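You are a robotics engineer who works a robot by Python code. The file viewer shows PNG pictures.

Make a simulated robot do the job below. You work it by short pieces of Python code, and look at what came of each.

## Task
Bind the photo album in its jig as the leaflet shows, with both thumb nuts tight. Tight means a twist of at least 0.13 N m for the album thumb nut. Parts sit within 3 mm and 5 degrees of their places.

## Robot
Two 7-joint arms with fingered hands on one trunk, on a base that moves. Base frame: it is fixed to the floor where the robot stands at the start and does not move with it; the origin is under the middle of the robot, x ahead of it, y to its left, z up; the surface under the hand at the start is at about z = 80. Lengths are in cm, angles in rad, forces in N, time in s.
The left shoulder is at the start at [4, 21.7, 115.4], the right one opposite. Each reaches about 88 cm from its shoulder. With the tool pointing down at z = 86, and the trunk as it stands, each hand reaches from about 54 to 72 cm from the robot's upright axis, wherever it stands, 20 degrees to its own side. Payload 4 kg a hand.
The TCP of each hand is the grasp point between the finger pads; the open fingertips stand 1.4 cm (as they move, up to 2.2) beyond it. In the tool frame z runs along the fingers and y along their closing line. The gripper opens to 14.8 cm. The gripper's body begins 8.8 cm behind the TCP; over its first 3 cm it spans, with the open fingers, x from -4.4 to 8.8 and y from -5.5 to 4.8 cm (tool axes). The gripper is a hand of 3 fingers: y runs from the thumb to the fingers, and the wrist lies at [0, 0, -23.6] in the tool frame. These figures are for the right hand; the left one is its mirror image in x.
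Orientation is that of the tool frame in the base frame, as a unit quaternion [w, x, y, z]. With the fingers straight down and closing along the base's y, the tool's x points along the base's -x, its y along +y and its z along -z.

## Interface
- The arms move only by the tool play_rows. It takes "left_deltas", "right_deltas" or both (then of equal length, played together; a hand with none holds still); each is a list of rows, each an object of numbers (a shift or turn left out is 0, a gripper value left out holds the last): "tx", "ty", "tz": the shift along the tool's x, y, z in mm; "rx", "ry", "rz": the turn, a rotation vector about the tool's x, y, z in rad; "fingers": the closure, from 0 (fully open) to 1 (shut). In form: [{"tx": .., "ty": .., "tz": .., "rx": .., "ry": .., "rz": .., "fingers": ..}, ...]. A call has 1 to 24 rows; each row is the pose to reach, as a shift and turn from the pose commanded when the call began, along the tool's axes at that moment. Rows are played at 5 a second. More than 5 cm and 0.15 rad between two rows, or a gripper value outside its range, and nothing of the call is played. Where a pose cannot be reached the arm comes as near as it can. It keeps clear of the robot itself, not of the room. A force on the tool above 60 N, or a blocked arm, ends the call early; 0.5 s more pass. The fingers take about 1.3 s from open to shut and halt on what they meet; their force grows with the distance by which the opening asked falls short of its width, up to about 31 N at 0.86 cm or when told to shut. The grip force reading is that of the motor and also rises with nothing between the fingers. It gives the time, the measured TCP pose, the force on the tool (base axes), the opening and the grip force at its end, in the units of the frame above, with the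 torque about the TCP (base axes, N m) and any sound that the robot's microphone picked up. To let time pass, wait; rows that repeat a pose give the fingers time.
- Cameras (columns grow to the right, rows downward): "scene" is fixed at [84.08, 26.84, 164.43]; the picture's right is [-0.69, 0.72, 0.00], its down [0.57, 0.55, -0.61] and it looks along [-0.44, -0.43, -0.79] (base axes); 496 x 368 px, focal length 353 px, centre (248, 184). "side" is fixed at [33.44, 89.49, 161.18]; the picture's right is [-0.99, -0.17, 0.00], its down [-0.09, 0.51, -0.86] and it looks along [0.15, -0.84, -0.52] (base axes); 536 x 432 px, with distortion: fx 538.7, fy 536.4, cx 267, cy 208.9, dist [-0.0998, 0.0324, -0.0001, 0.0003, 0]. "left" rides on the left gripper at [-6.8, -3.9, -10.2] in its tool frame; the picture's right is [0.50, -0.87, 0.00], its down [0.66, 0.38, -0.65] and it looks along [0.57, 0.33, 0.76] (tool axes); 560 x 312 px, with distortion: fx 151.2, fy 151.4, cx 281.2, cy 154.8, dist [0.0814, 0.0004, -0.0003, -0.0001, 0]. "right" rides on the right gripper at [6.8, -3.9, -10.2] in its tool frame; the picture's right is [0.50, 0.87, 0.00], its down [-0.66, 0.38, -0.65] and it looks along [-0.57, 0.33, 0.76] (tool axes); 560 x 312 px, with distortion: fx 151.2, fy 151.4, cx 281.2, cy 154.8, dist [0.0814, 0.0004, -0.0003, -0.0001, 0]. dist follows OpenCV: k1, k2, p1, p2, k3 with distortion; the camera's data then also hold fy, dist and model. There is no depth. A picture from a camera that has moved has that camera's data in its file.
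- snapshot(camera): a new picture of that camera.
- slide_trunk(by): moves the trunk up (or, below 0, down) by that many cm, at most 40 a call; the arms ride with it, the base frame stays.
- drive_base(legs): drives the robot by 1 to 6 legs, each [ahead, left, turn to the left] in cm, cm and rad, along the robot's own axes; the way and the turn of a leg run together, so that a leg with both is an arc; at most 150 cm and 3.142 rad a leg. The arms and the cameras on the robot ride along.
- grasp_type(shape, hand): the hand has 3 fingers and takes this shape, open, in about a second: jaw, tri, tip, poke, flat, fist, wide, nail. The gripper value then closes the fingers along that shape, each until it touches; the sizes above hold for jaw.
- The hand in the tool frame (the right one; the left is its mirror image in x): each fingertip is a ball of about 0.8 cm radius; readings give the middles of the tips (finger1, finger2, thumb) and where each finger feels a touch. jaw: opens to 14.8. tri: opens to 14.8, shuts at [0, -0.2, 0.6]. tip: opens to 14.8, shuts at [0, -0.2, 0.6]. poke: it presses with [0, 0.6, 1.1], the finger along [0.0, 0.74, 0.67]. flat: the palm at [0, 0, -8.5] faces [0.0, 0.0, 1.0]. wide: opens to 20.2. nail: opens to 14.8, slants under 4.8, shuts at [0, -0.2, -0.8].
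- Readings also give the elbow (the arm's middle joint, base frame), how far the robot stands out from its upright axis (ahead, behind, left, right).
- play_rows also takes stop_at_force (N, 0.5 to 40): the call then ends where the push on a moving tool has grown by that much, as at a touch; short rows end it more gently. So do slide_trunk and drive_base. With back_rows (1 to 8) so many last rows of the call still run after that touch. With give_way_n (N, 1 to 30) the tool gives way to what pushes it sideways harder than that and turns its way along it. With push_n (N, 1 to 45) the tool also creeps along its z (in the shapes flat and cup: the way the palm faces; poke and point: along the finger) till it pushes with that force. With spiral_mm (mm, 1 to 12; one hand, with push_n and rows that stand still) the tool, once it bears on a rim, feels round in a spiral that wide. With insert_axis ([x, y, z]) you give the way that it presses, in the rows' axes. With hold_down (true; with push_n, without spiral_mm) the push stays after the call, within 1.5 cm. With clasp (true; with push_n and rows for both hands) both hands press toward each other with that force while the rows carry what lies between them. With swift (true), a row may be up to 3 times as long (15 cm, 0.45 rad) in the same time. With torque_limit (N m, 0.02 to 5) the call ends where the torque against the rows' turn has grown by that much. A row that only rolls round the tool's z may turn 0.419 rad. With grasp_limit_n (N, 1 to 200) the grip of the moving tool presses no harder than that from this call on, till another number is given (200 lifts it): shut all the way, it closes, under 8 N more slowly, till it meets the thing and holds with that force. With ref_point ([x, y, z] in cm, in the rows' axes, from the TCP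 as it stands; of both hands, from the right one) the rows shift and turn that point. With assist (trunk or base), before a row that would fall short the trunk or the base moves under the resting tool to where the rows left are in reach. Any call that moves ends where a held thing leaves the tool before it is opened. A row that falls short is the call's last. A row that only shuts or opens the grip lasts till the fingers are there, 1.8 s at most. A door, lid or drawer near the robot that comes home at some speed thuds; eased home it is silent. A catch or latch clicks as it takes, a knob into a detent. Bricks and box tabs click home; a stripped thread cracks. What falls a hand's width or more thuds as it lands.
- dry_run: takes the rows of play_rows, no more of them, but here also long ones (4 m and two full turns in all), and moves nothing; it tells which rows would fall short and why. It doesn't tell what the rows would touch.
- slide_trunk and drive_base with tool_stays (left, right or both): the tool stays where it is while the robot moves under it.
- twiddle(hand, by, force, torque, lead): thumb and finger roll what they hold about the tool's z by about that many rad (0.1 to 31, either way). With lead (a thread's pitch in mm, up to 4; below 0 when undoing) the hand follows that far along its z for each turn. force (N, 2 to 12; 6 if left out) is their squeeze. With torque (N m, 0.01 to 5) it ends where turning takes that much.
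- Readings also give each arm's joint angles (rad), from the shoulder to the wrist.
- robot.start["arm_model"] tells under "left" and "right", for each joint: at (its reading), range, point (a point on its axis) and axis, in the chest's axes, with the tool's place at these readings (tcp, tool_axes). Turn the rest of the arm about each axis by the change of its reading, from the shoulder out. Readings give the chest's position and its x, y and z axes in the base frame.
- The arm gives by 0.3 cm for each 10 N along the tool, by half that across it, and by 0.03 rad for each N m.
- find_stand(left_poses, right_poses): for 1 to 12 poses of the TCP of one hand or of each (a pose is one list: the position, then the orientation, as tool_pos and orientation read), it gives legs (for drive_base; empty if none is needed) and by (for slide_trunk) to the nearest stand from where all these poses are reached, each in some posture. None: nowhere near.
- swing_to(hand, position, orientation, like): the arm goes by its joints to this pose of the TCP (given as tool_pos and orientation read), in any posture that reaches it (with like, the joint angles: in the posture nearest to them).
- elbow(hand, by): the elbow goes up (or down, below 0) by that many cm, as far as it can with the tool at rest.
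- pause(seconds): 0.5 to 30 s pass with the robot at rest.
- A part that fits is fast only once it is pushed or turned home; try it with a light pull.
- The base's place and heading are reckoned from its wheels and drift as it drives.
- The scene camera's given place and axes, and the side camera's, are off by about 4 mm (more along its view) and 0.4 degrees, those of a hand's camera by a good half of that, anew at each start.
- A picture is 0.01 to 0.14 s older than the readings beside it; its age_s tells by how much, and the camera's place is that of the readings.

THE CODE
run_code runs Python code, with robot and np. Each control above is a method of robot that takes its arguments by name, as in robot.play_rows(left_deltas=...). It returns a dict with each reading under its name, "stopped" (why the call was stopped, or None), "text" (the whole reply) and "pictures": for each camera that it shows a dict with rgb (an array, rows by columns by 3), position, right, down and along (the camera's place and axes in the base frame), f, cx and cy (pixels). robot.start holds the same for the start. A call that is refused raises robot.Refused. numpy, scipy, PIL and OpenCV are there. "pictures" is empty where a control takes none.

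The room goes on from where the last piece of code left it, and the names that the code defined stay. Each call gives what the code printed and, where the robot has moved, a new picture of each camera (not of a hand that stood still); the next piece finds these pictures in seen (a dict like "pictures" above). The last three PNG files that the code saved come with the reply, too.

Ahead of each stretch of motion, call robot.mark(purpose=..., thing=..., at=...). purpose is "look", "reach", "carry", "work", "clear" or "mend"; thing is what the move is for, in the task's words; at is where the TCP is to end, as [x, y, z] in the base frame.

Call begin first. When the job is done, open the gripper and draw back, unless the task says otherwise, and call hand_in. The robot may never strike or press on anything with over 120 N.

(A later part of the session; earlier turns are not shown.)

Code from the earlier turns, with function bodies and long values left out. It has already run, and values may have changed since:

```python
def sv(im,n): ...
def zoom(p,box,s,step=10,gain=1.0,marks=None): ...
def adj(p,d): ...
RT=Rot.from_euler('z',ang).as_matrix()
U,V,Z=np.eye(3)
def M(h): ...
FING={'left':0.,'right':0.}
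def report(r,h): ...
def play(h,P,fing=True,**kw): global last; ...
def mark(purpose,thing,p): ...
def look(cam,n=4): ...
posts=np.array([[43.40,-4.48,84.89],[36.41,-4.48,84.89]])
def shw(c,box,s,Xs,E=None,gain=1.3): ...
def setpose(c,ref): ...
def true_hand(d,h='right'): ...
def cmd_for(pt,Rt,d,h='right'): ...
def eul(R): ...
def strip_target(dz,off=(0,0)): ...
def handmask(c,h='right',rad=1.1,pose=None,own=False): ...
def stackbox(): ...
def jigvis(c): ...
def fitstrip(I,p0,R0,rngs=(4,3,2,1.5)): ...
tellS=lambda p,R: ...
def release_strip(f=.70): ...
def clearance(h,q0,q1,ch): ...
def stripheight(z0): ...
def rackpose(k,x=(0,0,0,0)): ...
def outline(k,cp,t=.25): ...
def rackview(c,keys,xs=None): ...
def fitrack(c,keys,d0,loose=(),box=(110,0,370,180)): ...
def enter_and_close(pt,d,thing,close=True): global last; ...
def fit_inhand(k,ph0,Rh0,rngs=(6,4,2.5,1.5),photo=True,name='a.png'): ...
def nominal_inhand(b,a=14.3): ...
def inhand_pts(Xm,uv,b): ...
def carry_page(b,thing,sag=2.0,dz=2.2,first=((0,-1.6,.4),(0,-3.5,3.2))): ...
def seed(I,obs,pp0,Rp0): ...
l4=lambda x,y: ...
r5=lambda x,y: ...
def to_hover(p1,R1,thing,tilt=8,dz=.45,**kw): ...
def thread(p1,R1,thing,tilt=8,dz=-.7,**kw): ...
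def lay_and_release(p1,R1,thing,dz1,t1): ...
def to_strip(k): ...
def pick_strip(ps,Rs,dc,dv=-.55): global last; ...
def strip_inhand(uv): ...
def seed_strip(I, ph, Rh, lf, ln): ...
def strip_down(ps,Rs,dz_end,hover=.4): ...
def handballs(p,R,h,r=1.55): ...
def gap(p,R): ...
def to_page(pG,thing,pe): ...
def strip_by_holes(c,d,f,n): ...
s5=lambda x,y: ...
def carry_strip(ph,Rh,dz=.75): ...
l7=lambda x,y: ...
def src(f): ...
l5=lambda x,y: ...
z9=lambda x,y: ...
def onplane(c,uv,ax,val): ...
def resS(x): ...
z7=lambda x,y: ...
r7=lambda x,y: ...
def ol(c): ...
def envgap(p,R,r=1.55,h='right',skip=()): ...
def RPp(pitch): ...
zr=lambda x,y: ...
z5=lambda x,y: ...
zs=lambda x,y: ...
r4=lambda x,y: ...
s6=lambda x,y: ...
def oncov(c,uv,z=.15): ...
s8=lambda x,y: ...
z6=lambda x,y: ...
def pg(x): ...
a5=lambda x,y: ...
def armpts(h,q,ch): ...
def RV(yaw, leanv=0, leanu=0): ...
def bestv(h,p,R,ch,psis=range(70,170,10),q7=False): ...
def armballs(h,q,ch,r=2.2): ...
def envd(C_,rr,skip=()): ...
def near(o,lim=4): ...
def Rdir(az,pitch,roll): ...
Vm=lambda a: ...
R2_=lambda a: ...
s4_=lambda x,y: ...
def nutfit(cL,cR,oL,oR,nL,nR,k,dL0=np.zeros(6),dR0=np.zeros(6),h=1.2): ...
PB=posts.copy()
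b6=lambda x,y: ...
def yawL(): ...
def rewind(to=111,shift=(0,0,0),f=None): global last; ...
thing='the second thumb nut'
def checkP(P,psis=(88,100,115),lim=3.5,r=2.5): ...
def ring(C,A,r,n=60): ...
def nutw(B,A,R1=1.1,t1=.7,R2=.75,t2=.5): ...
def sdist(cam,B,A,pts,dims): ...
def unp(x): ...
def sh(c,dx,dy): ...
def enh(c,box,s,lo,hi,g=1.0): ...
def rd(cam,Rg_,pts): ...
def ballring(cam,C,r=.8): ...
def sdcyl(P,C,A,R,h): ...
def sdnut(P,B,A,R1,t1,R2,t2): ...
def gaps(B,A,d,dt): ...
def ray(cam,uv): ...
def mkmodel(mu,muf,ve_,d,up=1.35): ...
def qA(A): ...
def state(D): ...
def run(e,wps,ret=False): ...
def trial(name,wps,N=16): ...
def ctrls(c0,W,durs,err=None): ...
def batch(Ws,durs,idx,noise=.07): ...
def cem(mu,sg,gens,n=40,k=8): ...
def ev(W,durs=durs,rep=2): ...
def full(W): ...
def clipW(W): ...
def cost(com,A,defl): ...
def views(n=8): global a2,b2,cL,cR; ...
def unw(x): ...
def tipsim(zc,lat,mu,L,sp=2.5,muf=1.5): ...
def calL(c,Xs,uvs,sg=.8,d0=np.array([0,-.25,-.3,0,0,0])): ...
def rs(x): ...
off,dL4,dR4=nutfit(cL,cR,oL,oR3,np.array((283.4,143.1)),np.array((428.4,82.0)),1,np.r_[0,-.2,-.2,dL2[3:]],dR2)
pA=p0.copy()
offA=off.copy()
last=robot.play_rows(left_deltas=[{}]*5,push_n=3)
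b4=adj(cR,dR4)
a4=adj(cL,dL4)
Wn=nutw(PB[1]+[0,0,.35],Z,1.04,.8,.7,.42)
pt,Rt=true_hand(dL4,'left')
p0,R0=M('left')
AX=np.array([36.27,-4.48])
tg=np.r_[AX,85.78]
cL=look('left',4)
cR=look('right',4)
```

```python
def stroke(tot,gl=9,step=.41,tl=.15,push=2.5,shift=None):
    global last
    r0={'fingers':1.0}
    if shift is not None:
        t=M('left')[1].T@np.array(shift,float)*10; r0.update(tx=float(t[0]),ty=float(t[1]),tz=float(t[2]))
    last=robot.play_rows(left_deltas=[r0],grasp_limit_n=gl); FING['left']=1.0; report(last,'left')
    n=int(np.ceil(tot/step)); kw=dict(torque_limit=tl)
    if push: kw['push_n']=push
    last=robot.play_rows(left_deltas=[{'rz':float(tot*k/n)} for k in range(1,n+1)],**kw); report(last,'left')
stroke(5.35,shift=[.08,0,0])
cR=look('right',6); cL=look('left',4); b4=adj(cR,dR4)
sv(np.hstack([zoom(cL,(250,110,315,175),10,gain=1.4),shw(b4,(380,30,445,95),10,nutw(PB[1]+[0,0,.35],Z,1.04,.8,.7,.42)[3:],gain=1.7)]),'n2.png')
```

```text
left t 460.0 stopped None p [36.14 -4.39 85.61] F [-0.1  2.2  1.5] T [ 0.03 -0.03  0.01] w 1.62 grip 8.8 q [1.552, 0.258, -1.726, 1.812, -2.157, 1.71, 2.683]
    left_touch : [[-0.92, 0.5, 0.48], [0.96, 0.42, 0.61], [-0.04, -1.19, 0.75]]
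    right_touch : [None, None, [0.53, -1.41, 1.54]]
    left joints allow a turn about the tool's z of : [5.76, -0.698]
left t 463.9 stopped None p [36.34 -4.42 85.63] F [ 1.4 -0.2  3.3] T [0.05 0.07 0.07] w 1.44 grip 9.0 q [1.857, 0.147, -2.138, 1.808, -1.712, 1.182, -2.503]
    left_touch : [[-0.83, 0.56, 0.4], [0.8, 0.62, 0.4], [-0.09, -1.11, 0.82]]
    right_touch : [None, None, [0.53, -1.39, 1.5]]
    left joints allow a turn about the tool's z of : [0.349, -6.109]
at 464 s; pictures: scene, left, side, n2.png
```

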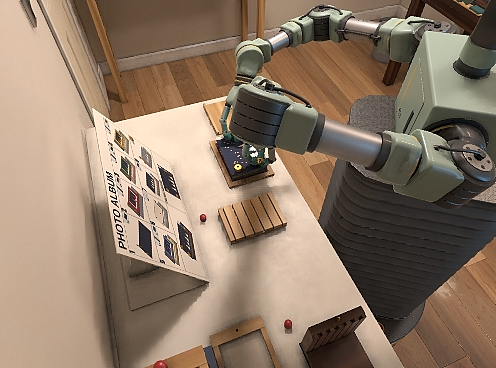

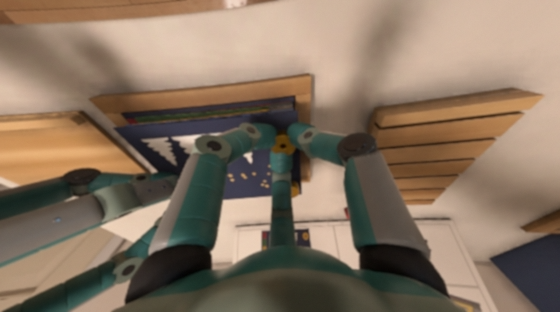

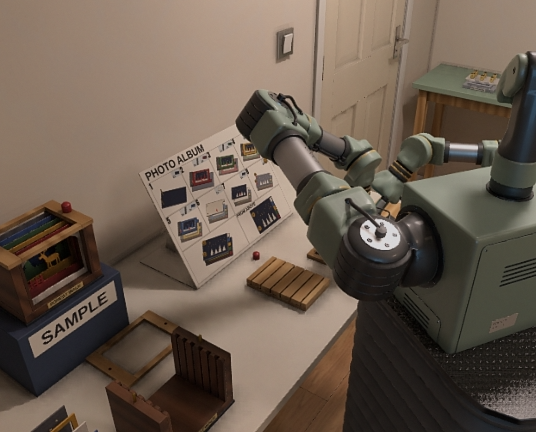

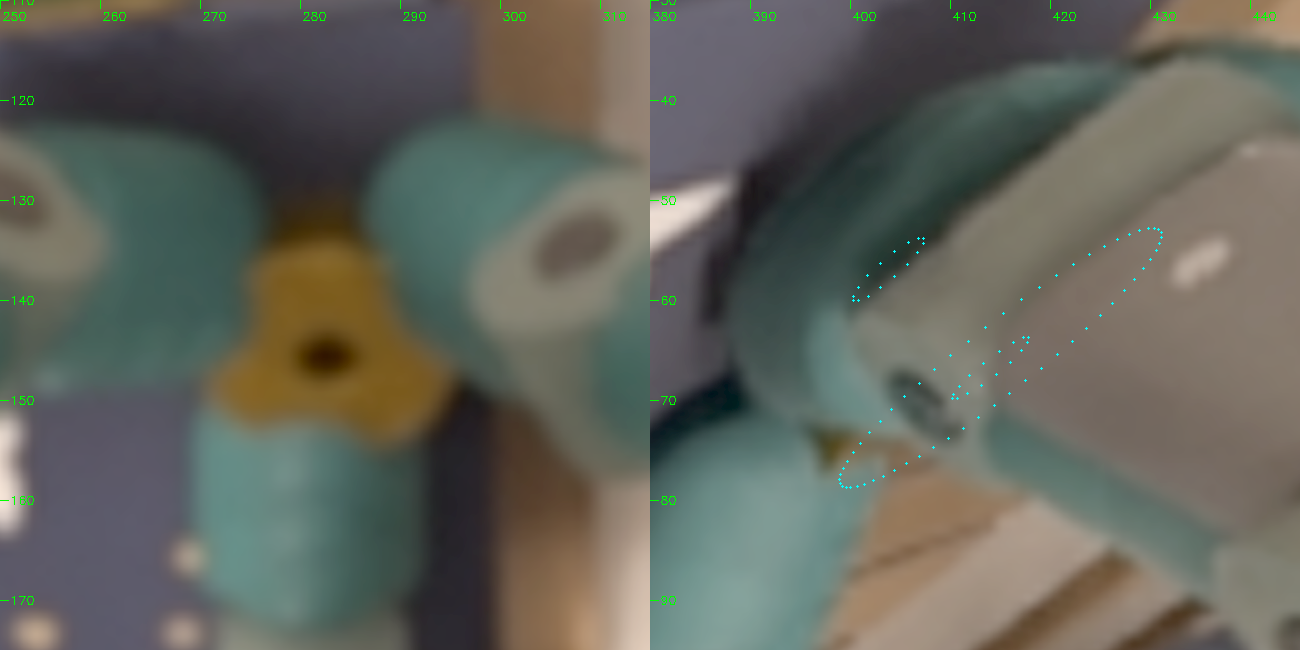

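```python
def release_rewind(to=120,z=85.7,f=.79):
    global last
    p0,R0=M('left'); a=np.radians((to-yawL())%360); n=int(np.ceil(a/.41)); t=R0.T@(np.r_[AX,z]-p0)*10*[0,0,1]
    rows=[{'fingers':f},{'fingers':f}]+[{'rz':float(-a*k/n),'tz':float(t[2]*min(1,k/2)),'fingers':f} for k in range(1,n+1)]
    last=robot.play_rows(left_deltas=rows[1:]); FING['left']=f; report(last,'left')
def nutview(h0):
    global cR,cL,b4
    cR=look('right',8); cL=look('left',4); b4=adj(cR,dR4)
    sv(np.hstack([zoom(cL,(250,110,315,175),10,gain=1.4),shw(b4,(385,35,435,85),13,nutw(PB[1]+[0,0,h0],Z,1.04,.8,.7,.42)[3:],gain=1.9)]),'n2.png')
print(yawL())
release_rewind(); nutview(.35)
```

```text
173.09435661534368
left t 468.3 stopped None p [36.43 -4.1  85.45] F [-0.3 10.4  3. ] T [-0.08 -0.23 -0.37] w 3.1 grip 0.1 q [1.524, 0.269, -1.698, 1.819, -2.192, 1.745, 2.667]
    left_touch : [[-2.37, 0.28, 1.43], [2.01, 1.05, 1.38], None]
    right_touch : [None, None, [0.53, -1.5, 1.46]]
    left joints allow a turn about the tool's z of : [5.76, -0.698]
at 468 s; pictures: scene, left, side, n2.png
```

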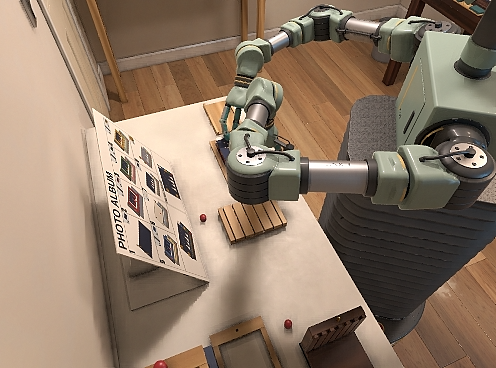

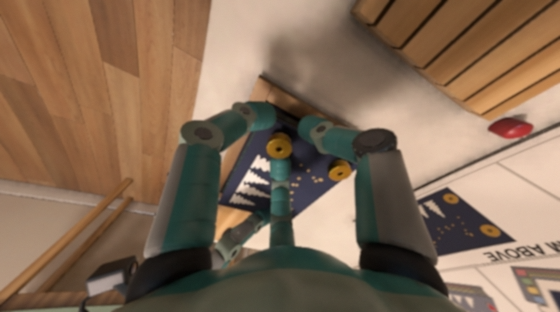

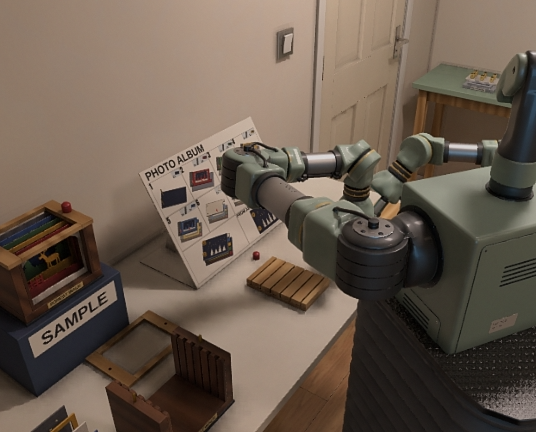

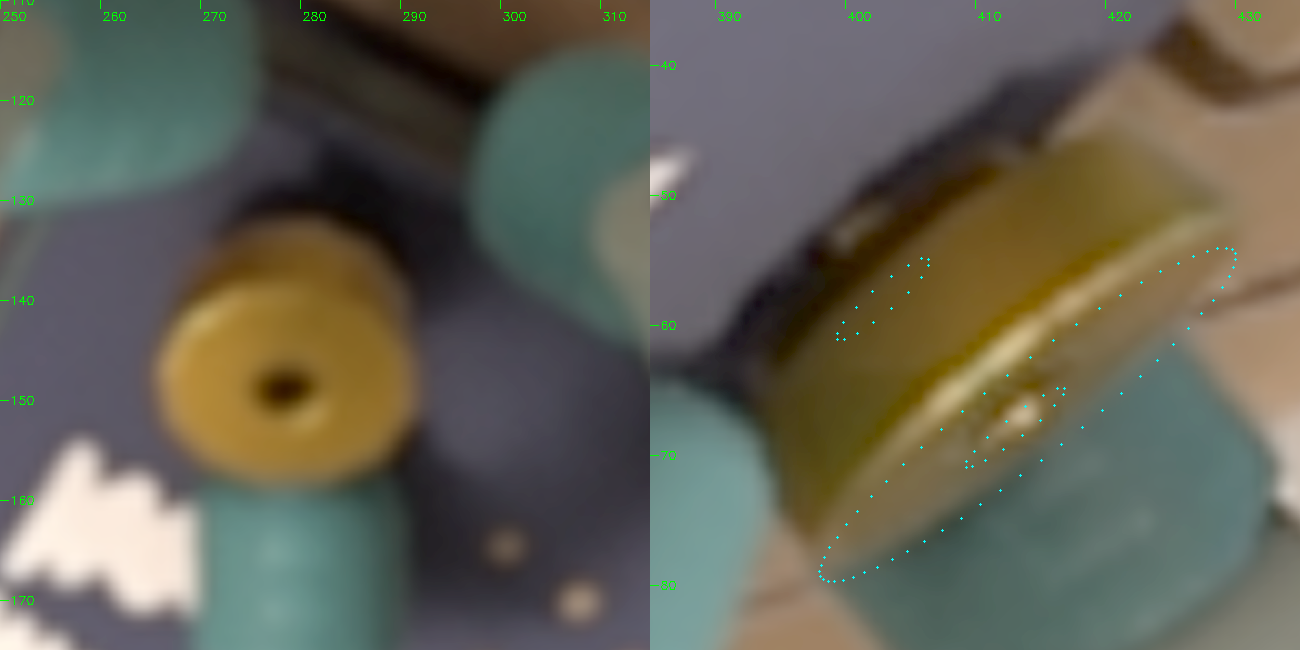

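```python
p0,R0=M('left'); mark('mend',thing,np.r_[AX,85.9])
play('left',[(p0+[0,0,.25],R0,None),(p0+[0,0,.5],R0,None),(p0+[0,0,.5],R0,None)],fing=False); print(last['left_fingertips']); report(last,'right')
nutview(.28)
sv(zoom(cR,(180,0,460,150),4,step=20,gain=1.3),'n3.png')
```

```text
left t 469.7 stopped None p [36.25 -4.58 86.12] F [-1.  -0.2  0.6] T [-0.02  0.01  0.01] w 3.1 grip 0.0 q [1.529, 0.265, -1.689, 1.813, -2.185, 1.747, 2.667]
    right_touch : [None, None, [0.49, -1.45, 1.54]]
    left joints allow a turn about the tool's z of : [5.76, -0.698]
   err [-0.18 -0.48  0.17] [-0.34  0.13  0.26]
[[-2.06, 1.22, 0.58], [2.03, 1.07, 0.53], [-0.06, -2.37, 0.58]]
right t 469.7 stopped None p [ 40.57 -16.52  86.35] F [-0.   0.3  1.9] T [0.01 0.03 0.01] w 1.0 grip 0.1 q [1.299, 0.672, -1.477, 1.602, -1.648, 1.082, 1.873]
    right_touch : [None, None, [0.49, -1.45, 1.54]]
    left joints allow a turn about the tool's z of : [5.76, -0.698]
at 470 s; pictures: scene, left, side, n2.png, n3.png
```

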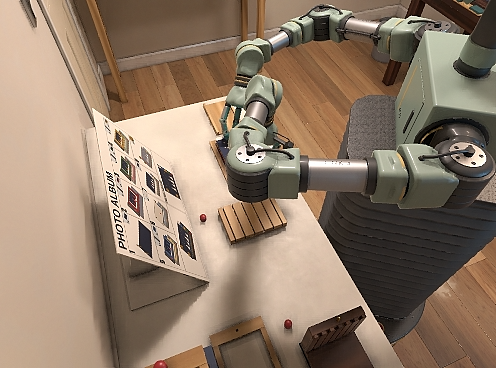

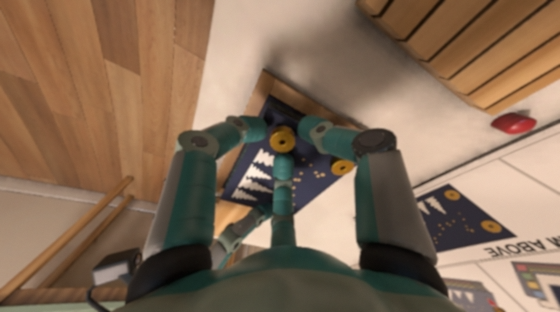

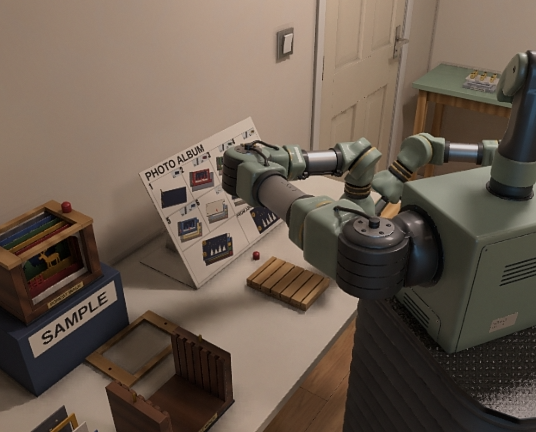

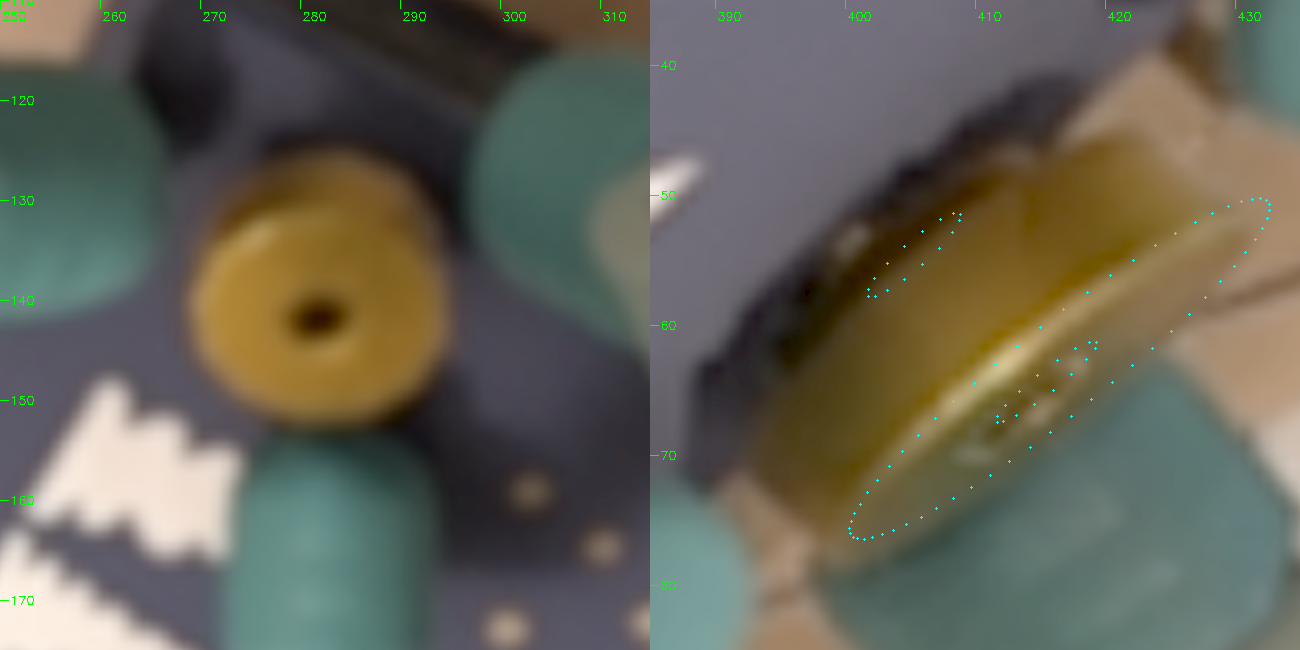

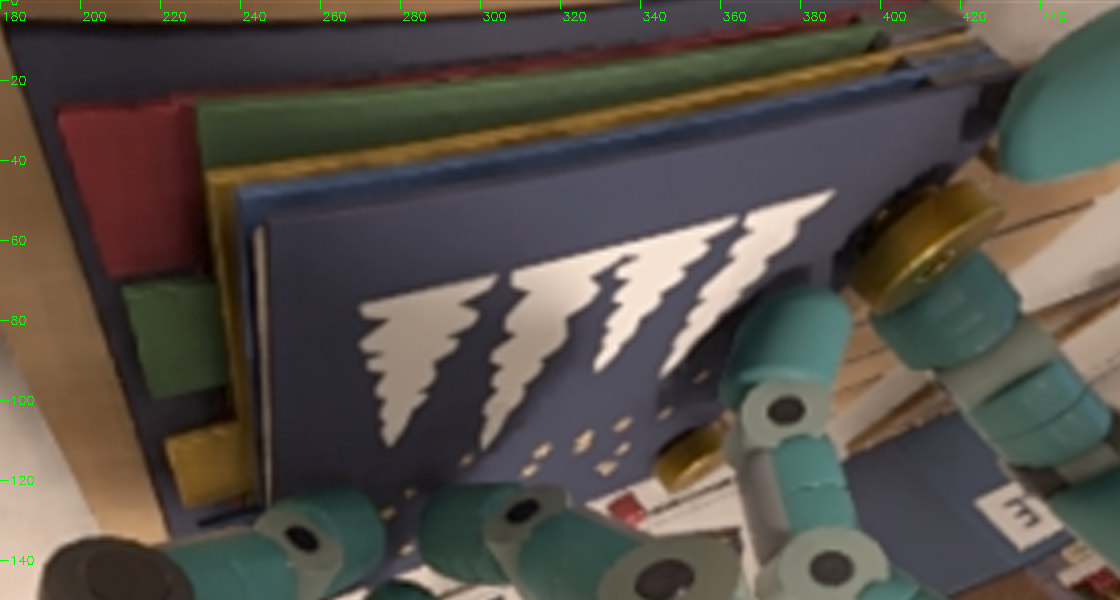

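```python
def regrip(z=85.78,gl=9):
    global last
    p0,R0=M('left'); t=R0.T@(np.r_[AX,z]-p0)*10; r0=dict(tx=float(t[0]),ty=float(t[1]),tz=float(t[2]))
    last=robot.play_rows(left_deltas=[r0,dict(r0,fingers=1.0)],grasp_limit_n=gl); FING['left']=1.0; report(last,'left')
def turn(tot=5.35,step=.41,tl=.15,lead=.8):
    global last
    n=int(np.ceil(tot/step))
    last=robot.play_rows(left_deltas=[{'rz':float(tot*k/n),'tz':float(lead*tot*k/n/2/np.pi)} for k in range(1,n+1)],torque_limit=tl); report(last,'left')
def back(to=120,up=3.5,f=.79):
    global last
    a=np.radians((to-yawL())%360); n=int(np.ceil(a/.41))
    rows=[{'fingers':f},{'fingers':f,'tz':-up}]+[{'rz':float(-a*k/n),'tz':-up,'fingers':f} for k in range(1,n+1)]
    last=robot.play_rows(left_deltas=rows); FING['left']=f; report(last,'left')
mark('work',thing,np.r_[AX,85.75])
regrip(); turn()
if not last['stopped']: back()
nutview(.2)
```

```text
left t 471.1 stopped None p [36.4  -4.49 85.59] F [-0.3 -1.2  0.1] T [-0.02 -0.02  0.02] w 1.74 grip 9.2 q [1.524, 0.269, -1.693, 1.817, -2.192, 1.742, 2.669]
    left_touch : [[-1.07, 0.66, 0.56], [0.87, 0.52, 0.58], [0.05, -0.93, 0.49]]
    right_touch : [None, None, [0.51, -1.52, 1.53]]
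    left joints allow a turn about the tool's z of : [5.76, -0.698]
left t 474.7 stopped None p [36.19 -4.37 85.67] F [0.1 2.2 1. ] T [ 0.02 -0.02  0.  ] w 1.76 grip 8.9 q [1.852, 0.15, -2.133, 1.815, -1.724, 1.19, -2.491]
    left_touch : [[-0.89, 0.77, 0.47], [1.03, 0.49, 0.84], [-0.06, -1.01, 0.51]]
    right_touch : [None, None, [0.47, -1.37, 1.49]]
    left joints allow a turn about the tool's z of : [0.524, -6.109]
left t 479.3 stopped None p [36.31 -4.36 85.95] F [0.  0.4 0.6] T [-0.03 -0.01 -0.02] w 3.2 grip 0.1 q [1.566, 0.264, -1.721, 1.82, -2.143, 1.714, 2.69]
    right_touch : [None, None, [0.5, -1.49, 1.56]]
    left joints allow a turn about the tool's z of : [5.76, -0.698]
at 479 s; pictures: scene, side, n2.png
```

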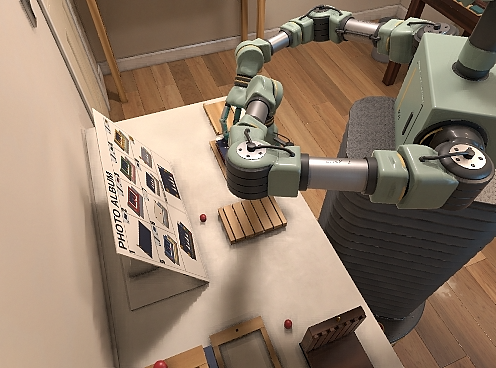

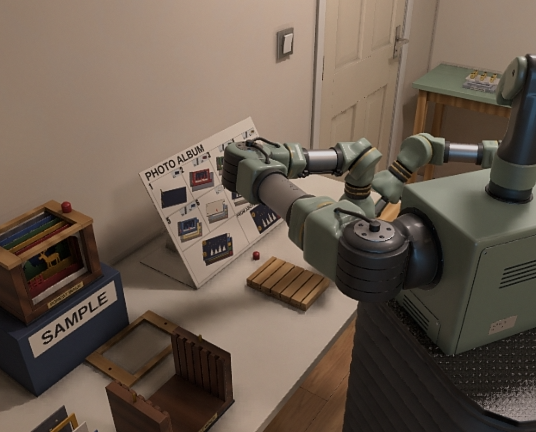

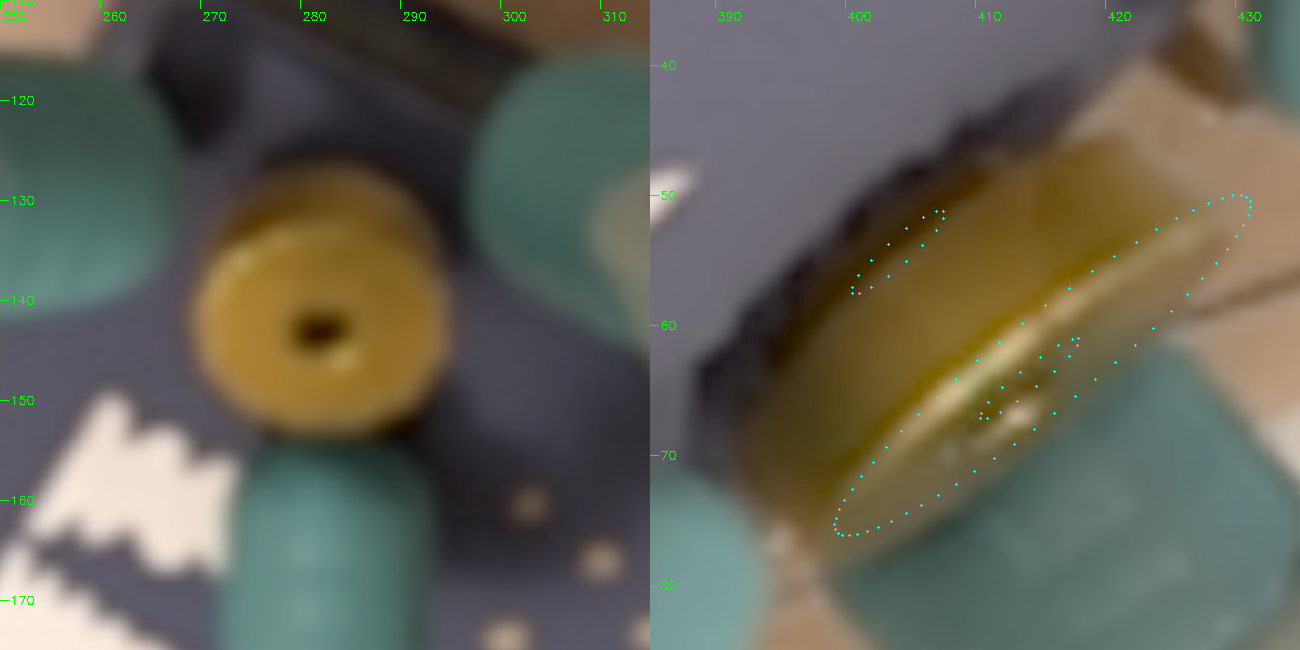

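```python
for i in range(2):
    regrip(85.75,13); turn(tl=.12)
    if last['stopped']: break
    back()
nutview(.05)
```

```text
left t 481.1 stopped None p [36.32 -4.44 85.92] F [-0.1  0.4  0.7] T [-0.   -0.01  0.04] w 1.8 grip 8.8 q [1.562, 0.26, -1.723, 1.817, -2.145, 1.71, 2.686]
    left_touch : [[-0.82, 0.51, 0.5], [0.9, 0.56, 0.49], [-0.02, -1.11, 0.58]]
    right_touch : [None, None, [0.51, -1.37, 1.54]]
    left joints allow a turn about the tool's z of : [5.76, -0.698]
left t 484.7 stopped None p [36.23 -4.49 85.81] F [0.6 3.3 1.4] T [ 0.03 -0.03  0.01] w 1.77 grip 13.1 q [1.862, 0.145, -2.14, 1.808, -1.705, 1.182, -2.499]
    left_touch : [[-0.91, 0.46, 0.5], [0.88, 0.65, 0.46], [-0.09, -1.1, 0.5]]
    right_touch : [None, None, [0.49, -1.45, 1.51]]
    left joints allow a turn about the tool's z of : [0.349, -6.109]
left t 489.4 stopped None p [36.26 -4.55 86.14] F [ 0.3 -0.3 -0.3] T [-0.02 -0.02  0.02] w 3.07 grip 0.0 q [1.583, 0.257, -1.74, 1.813, -2.115, 1.689, 2.704]
    right_touch : [None, None, [0.45, -1.39, 1.54]]
    left joints allow a turn about the tool's z of : [5.76, -0.698]
left t 490.9 stopped None p [36.18 -4.5  85.71] F [ 0.9 -0.   0.4] T [ 0.    0.   -0.05] w 1.78 grip 9.6 q [1.576, 0.257, -1.744, 1.812, -2.121, 1.682, 2.702]
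    left_touch : [[-0.92, 0.52, 0.57], [0.92, 0.6, 0.58], [-0.06, -1.15, 0.65]]
    right_touch : [None, None, [0.54, -1.39, 1.46]]
    left joints allow a turn about the tool's z of : [5.76, -0.698]
left t 494.3 stopped None p [36.15 -4.5  85.66] F [0.3 0.8 0.9] T [0.   0.01 0.04] w 1.64 grip 9.2 q [1.864, 0.14, -2.149, 1.812, -1.702, 1.166, -2.487]
    left_touch : [[-0.91, 0.53, 0.68], [0.95, 0.45, 0.63], [-0.1, -1.14, 0.54]]
    right_touch : [None, None, [0.48, -1.42, 1.33]]
    left joints allow a turn about the tool's z of : [0.524, -6.109]
left t 499.0 stopped None p [36.33 -4.47 86.03] F [-0.6 -0.3  0.6] T [ 0.01 -0.    0.02] w 3.19 grip 0.1 q [1.592, 0.258, -1.758, 1.815, -2.103, 1.663, 2.705]
    right_touch : [None, None, [0.54, -1.42, 1.51]]
    left joints allow a turn about the tool's z of : [5.76, -0.873]
at 499 s; pictures: scene, side, n2.png
```

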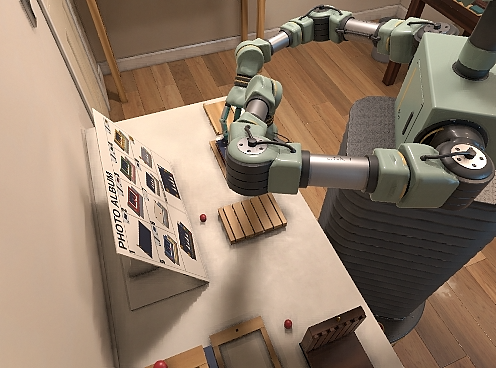

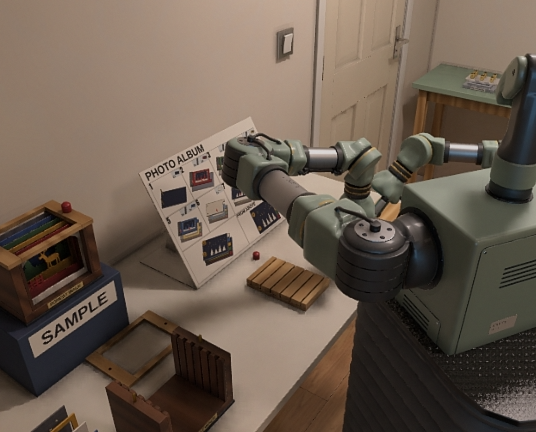

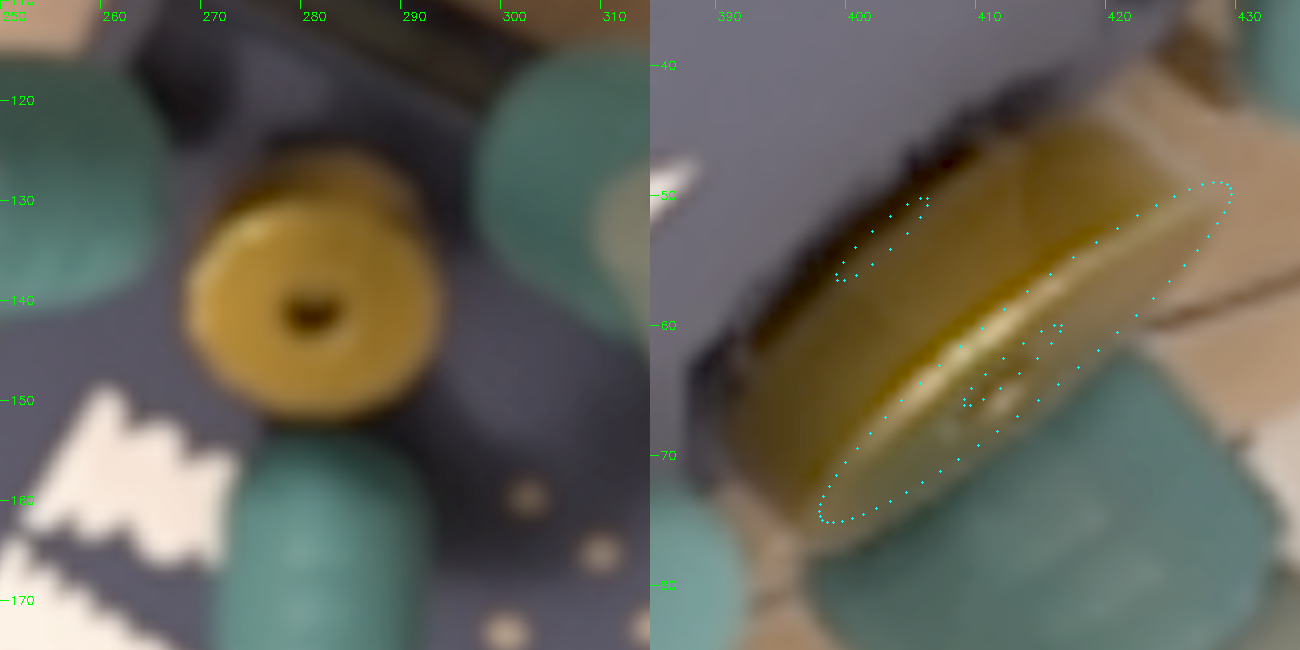

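```python
regrip(85.7,16); turn(step=.3,tl=.11)
print(last['text'].split('\n')[-2:], yawL())
if not last['stopped']: back()
nutview(0)
```

```text
left t 500.3 stopped None p [36.23 -4.49 85.67] F [-1.2 -0.   0.8] T [ 0.03 -0.05  0.  ] w 1.86 grip 11.5 q [1.585, 0.255, -1.761, 1.815, -2.108, 1.66, 2.709]
    left_touch : [[-0.94, 0.47, 0.47], [0.98, 0.5, 0.48], [0.07, -1.05, 0.56]]
    right_touch : [None, None, [0.48, -1.4, 1.43]]
    left joints allow a turn about the tool's z of : [5.76, -0.698]
left t 504.6 stopped None p [36.19 -4.51 85.64] F [-0.4  0.7  0.2] T [0.   0.   0.14] w 1.86 grip 16.0 q [1.873, 0.14, -2.15, 1.817, -1.695, 1.162, -2.485]
    left_touch : [[-0.76, 0.47, 0.47], [1.04, 0.52, 0.57], [-0.01, -1.07, 0.66]]
    right_touch : [None, None, [0.55, -1.41, 1.42]]
    left joints allow a turn about the tool's z of : [0.524, -6.109]
['chest position: [8.42, 17.76, 114.84]', 'chest axes: [[0.508, -0.8614, -0.0047], [0.8614, 0.508, 0.001], [0.0015, -0.0045, 1.0]]'] 173.55277831975945
left t 509.1 stopped None p [36.26 -4.59 85.92] F [ 0.7  1.  -1.1] T [-0.03  0.03  0.01] w 3.0 grip 0.2 q [1.604, 0.248, -1.791, 1.812, -2.08, 1.621, 2.73]
    right_touch : [None, None, [0.54, -1.46, 1.48]]
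    left joints allow a turn about the tool's z of : [5.76, -0.698]
at 509 s; pictures: scene, side, n2.png
```

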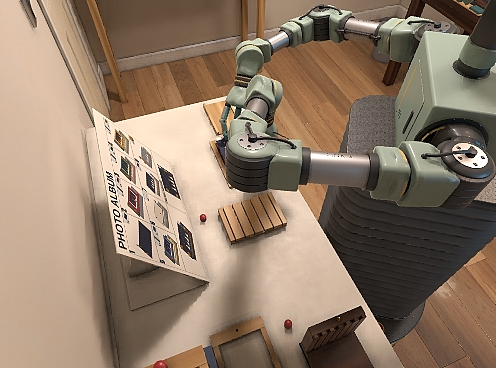

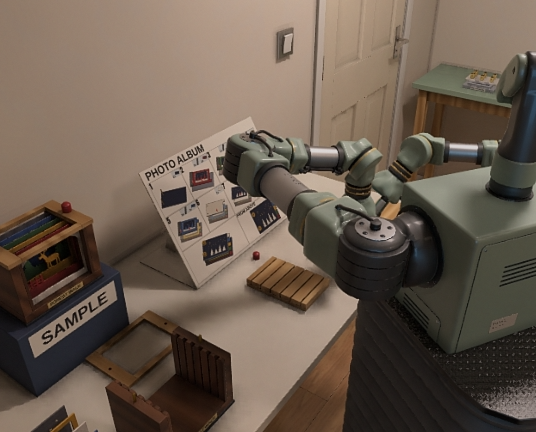

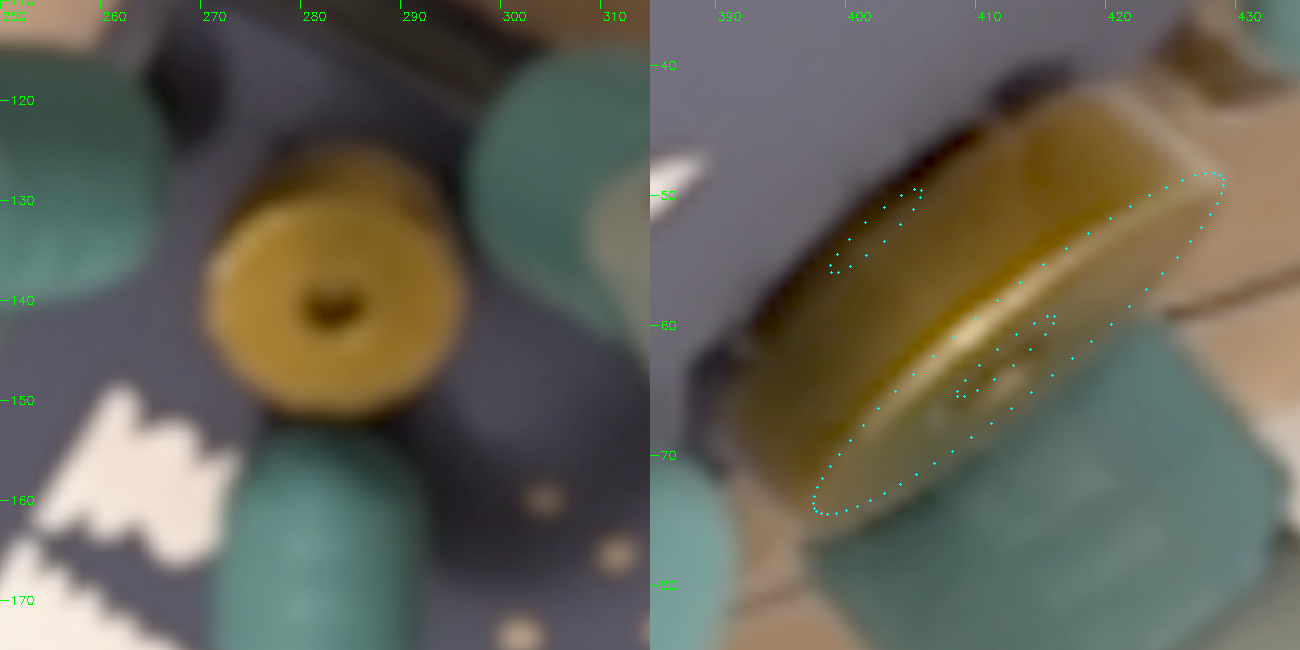

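```python
regrip(85.68,18); T0z=(RT.T@np.array(last['left_torque']))[2]; y0=yawL()
last=robot.play_rows(left_deltas=[{'rz':.1*k} for k in range(1,19)],torque_limit=.18); report(last,'left'); print('turned',y0-yawL()); print(last['text'][-400:])
```

```text
left t 510.6 stopped None p [36.2  -4.39 85.73] F [-0.9  1.   3. ] T [ 0.   -0.03  0.06] w 1.51 grip 16.3 q [1.6, 0.251, -1.794, 1.815, -2.08, 1.618, 2.73]
    left_touch : [[-0.94, 0.25, 0.39], [0.88, 0.55, 0.58], [-0.07, -1.16, 0.39]]
    right_touch : [None, None, [0.49, -1.36, 1.51]]
    left joints allow a turn about the tool's z of : [5.76, -0.698]
left t 513.9 stopped stopped in row 10 (left hand): the torque grew by the amount asked; the commanded pose is now the measured one p [36.31 -4.33 85.65] F [ 0.4 -0.   0.5] T [-0.05 -0.    0.03] w 1.41 grip 17.6 q [1.67, 0.236, -1.885, 1.822, -1.995, 1.504, 1.906]
    left_touch : [[-0.82, 0.12, 0.21], [0.94, 0.66, 0.48], [-0.06, -0.98, 0.46]]
    right_touch : [None, None, [0.54, -1.36, 1.42]]
    left joints allow a turn about the tool's z of : [4.887, -1.571]
    stopped in row 10 (left hand) : the torque grew by the amount asked; the commanded pose is now the measured one
turned 50.18993308023498
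out the tool's z of: [4.887, -1.571]
trunk travel left (down, up): [-32.2, 18.3]
robot x, y, heading: [8.18, 17.83, -1.037]
stands out: [58.9, 27.6, 33.5, 49.2]
chest position: [8.37, 17.73, 115.05]
chest axes: [[0.5078, -0.8615, -0.0049], [0.8615, 0.5078, 0.0008], [0.0018, -0.0047, 1.0]]
stopped in row 10 (left hand): the torque grew by the amount asked; the commanded pose is now the measured one
at 514 s; pictures: scene, left, side
```

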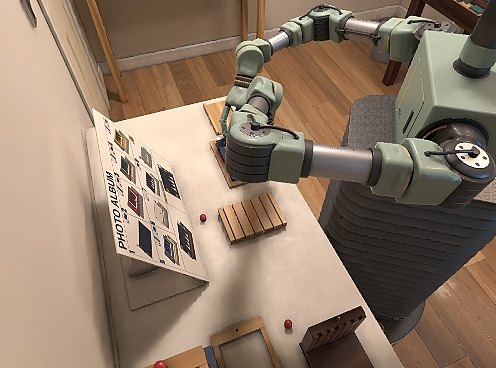

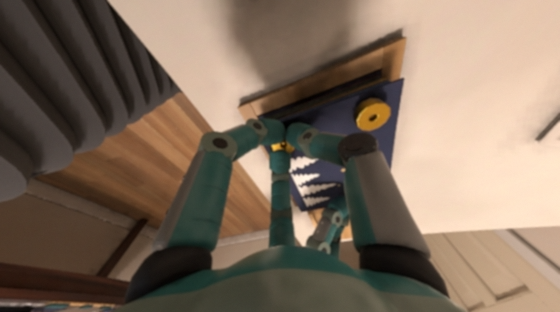

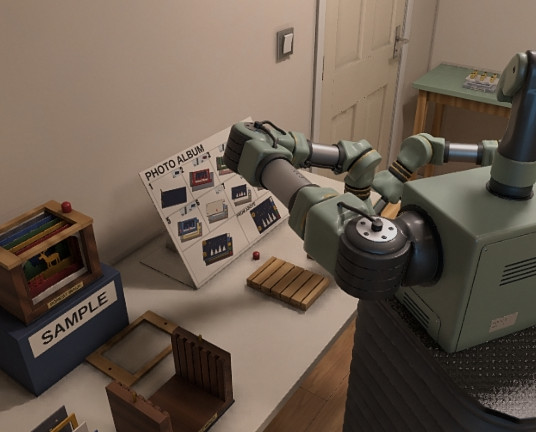

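```python
print(last['left_fingertips']); cL=look('left',6); cR=look('right',6)
sv(np.hstack([zoom(cL,(250,110,315,175),10,gain=1.4),zoom(cR,(380,25,445,90),10,gain=1.8)]),'n2.png')
```

```text
[[-0.96, 0.1, 0.3], [1.05, 0.75, 0.48], [-0.03, -1.2, 0.35]]
at 514 s; pictures: n2.png
```

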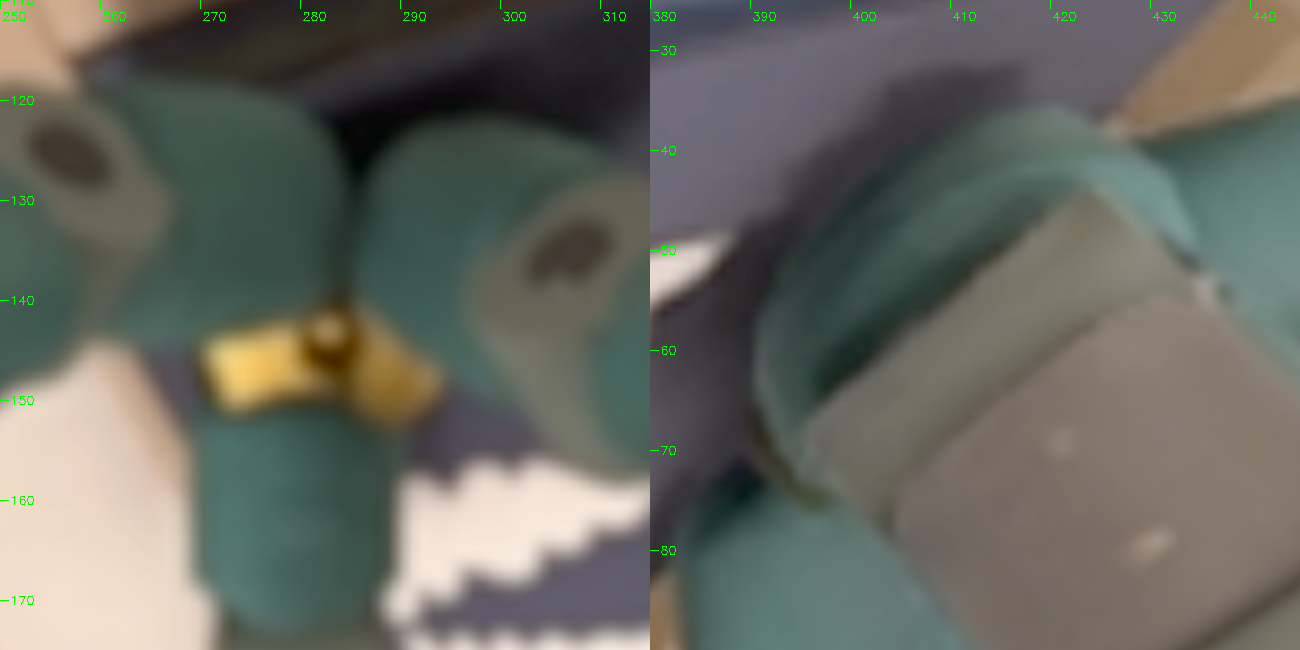

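```python
last=robot.play_rows(left_deltas=[{'fingers':.9,'tz':-.5},{'fingers':.8,'tz':-1.2}]); FING['left']=.8; report(last,'left')
regrip(85.72,16); print(last['left_fingertips']); y0=yawL()
last=robot.play_rows(left_deltas=[{'rz':.1*k} for k in range(1,5)],torque_limit=.22); report(last,'left'); print('turned',y0-yawL(),last['left_fingertips'])
cL=look('left',6); cR=look('right',6)
sv(np.hstack([zoom(cL,(250,110,315,175),10,gain=1.4),zoom(cR,(380,25,445,90),10,gain=1.8)]),'n2.png')
```

```text
left t 515.5 stopped None p [36.27 -4.3  85.68] F [-0.6  0.1 -0.1] T [ 0.01 -0.   -0.01] w 2.96 grip 0.1 q [1.67, 0.236, -1.885, 1.822, -1.993, 1.506, 1.904]
    left joints allow a turn about the tool's z of : [4.887, -1.571]
left t 516.9 stopped None p [35.99 -4.55 86.5 ] F [-1.7  0.4  4.1] T [ 0.03 -0.18  0.  ] w 1.26 grip 16.0 q [1.681, 0.232, -1.874, 1.815, -1.981, 1.513, 1.894]
    right_touch : [None, None, [0.47, -1.47, 1.59]]
    left joints allow a turn about the tool's z of : [4.887, -1.571]
[[-0.36, 0.1, -0.01], [0.43, 0.22, 0.08], [0.0, -0.55, 0.14]]
left t 518.5 stopped None p [36.3  -4.69 86.85] F [ 0.2  2.1 21.6] T [0.03 0.03 0.07] w 0.0 grip 8.8 q [1.714, 0.225, -1.908, 1.813, -1.939, 1.47, 1.508]
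    left_touch : [None, [0.2, 0.25, 0.98], None]
    left joints allow a turn about the tool's z of : [4.538, -2.094]
turned 22.670893475561037 [[-0.36, 0.31, 0.54], [0.44, 0.34, 0.47], [-0.07, -0.59, 0.47]]
at 518 s; pictures: scene, left, side, n2.png
```

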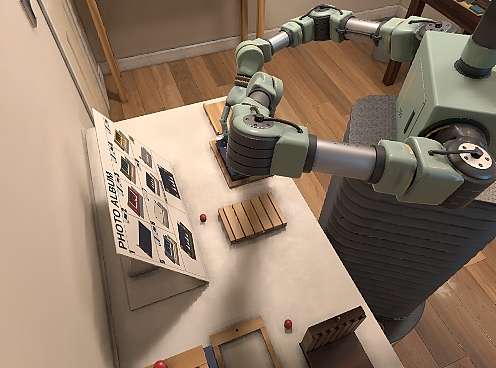

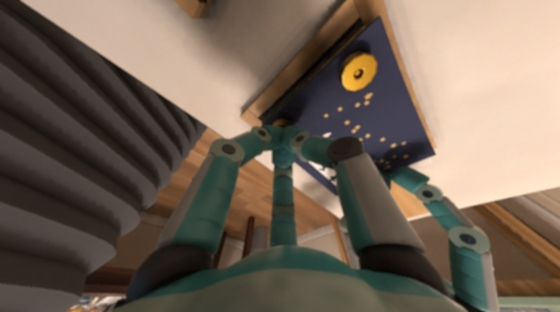

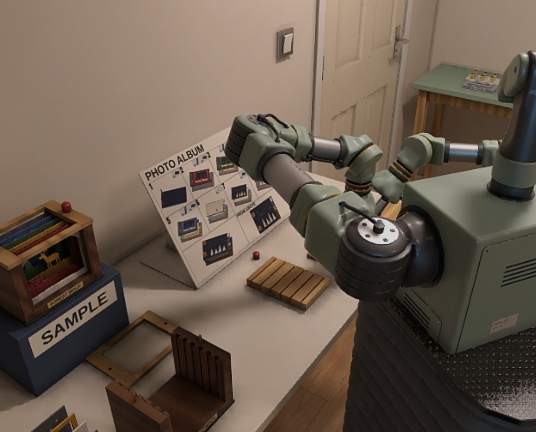

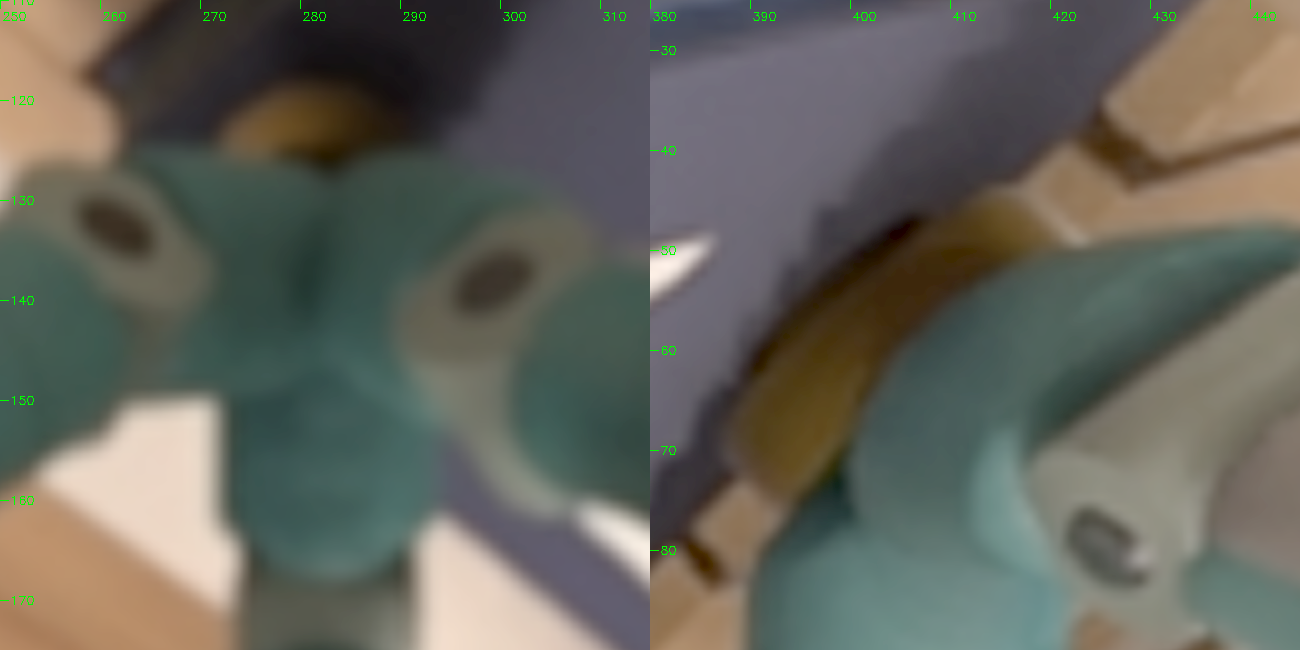

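```python
mark('mend',thing,np.r_[AX,85.55])
last=robot.play_rows(left_deltas=[{'tz':-6},{'fingers':.9,'tz':-9},{'fingers':.8,'tz':-7},{'fingers':.8,'tz':-2}]); FING['left']=.8; report(last,'left'); print(last['left_fingertips'])
cL=look('left',6); cR=look('right',6)
sv(np.hstack([zoom(cL,(250,110,315,175),10,gain=1.4),zoom(cR,(380,25,445,90),10,gain=1.8)]),'n2.png')
```

```text
left t 519.9 stopped None p [36.48 -4.45 86.09] F [-0.5  0.9  0.2] T [ 0.01  0.03 -0.02] w 3.06 grip 0.1 q [1.703, 0.229, -1.913, 1.819, -1.946, 1.466, 1.511]
    left joints allow a turn about the tool's z of : [4.538, -2.094]
[[-2.02, 1.07, 0.67], [2.01, 1.12, 0.62], [0.04, -2.35, 0.63]]
at 520 s; pictures: scene, left, side, n2.png
```

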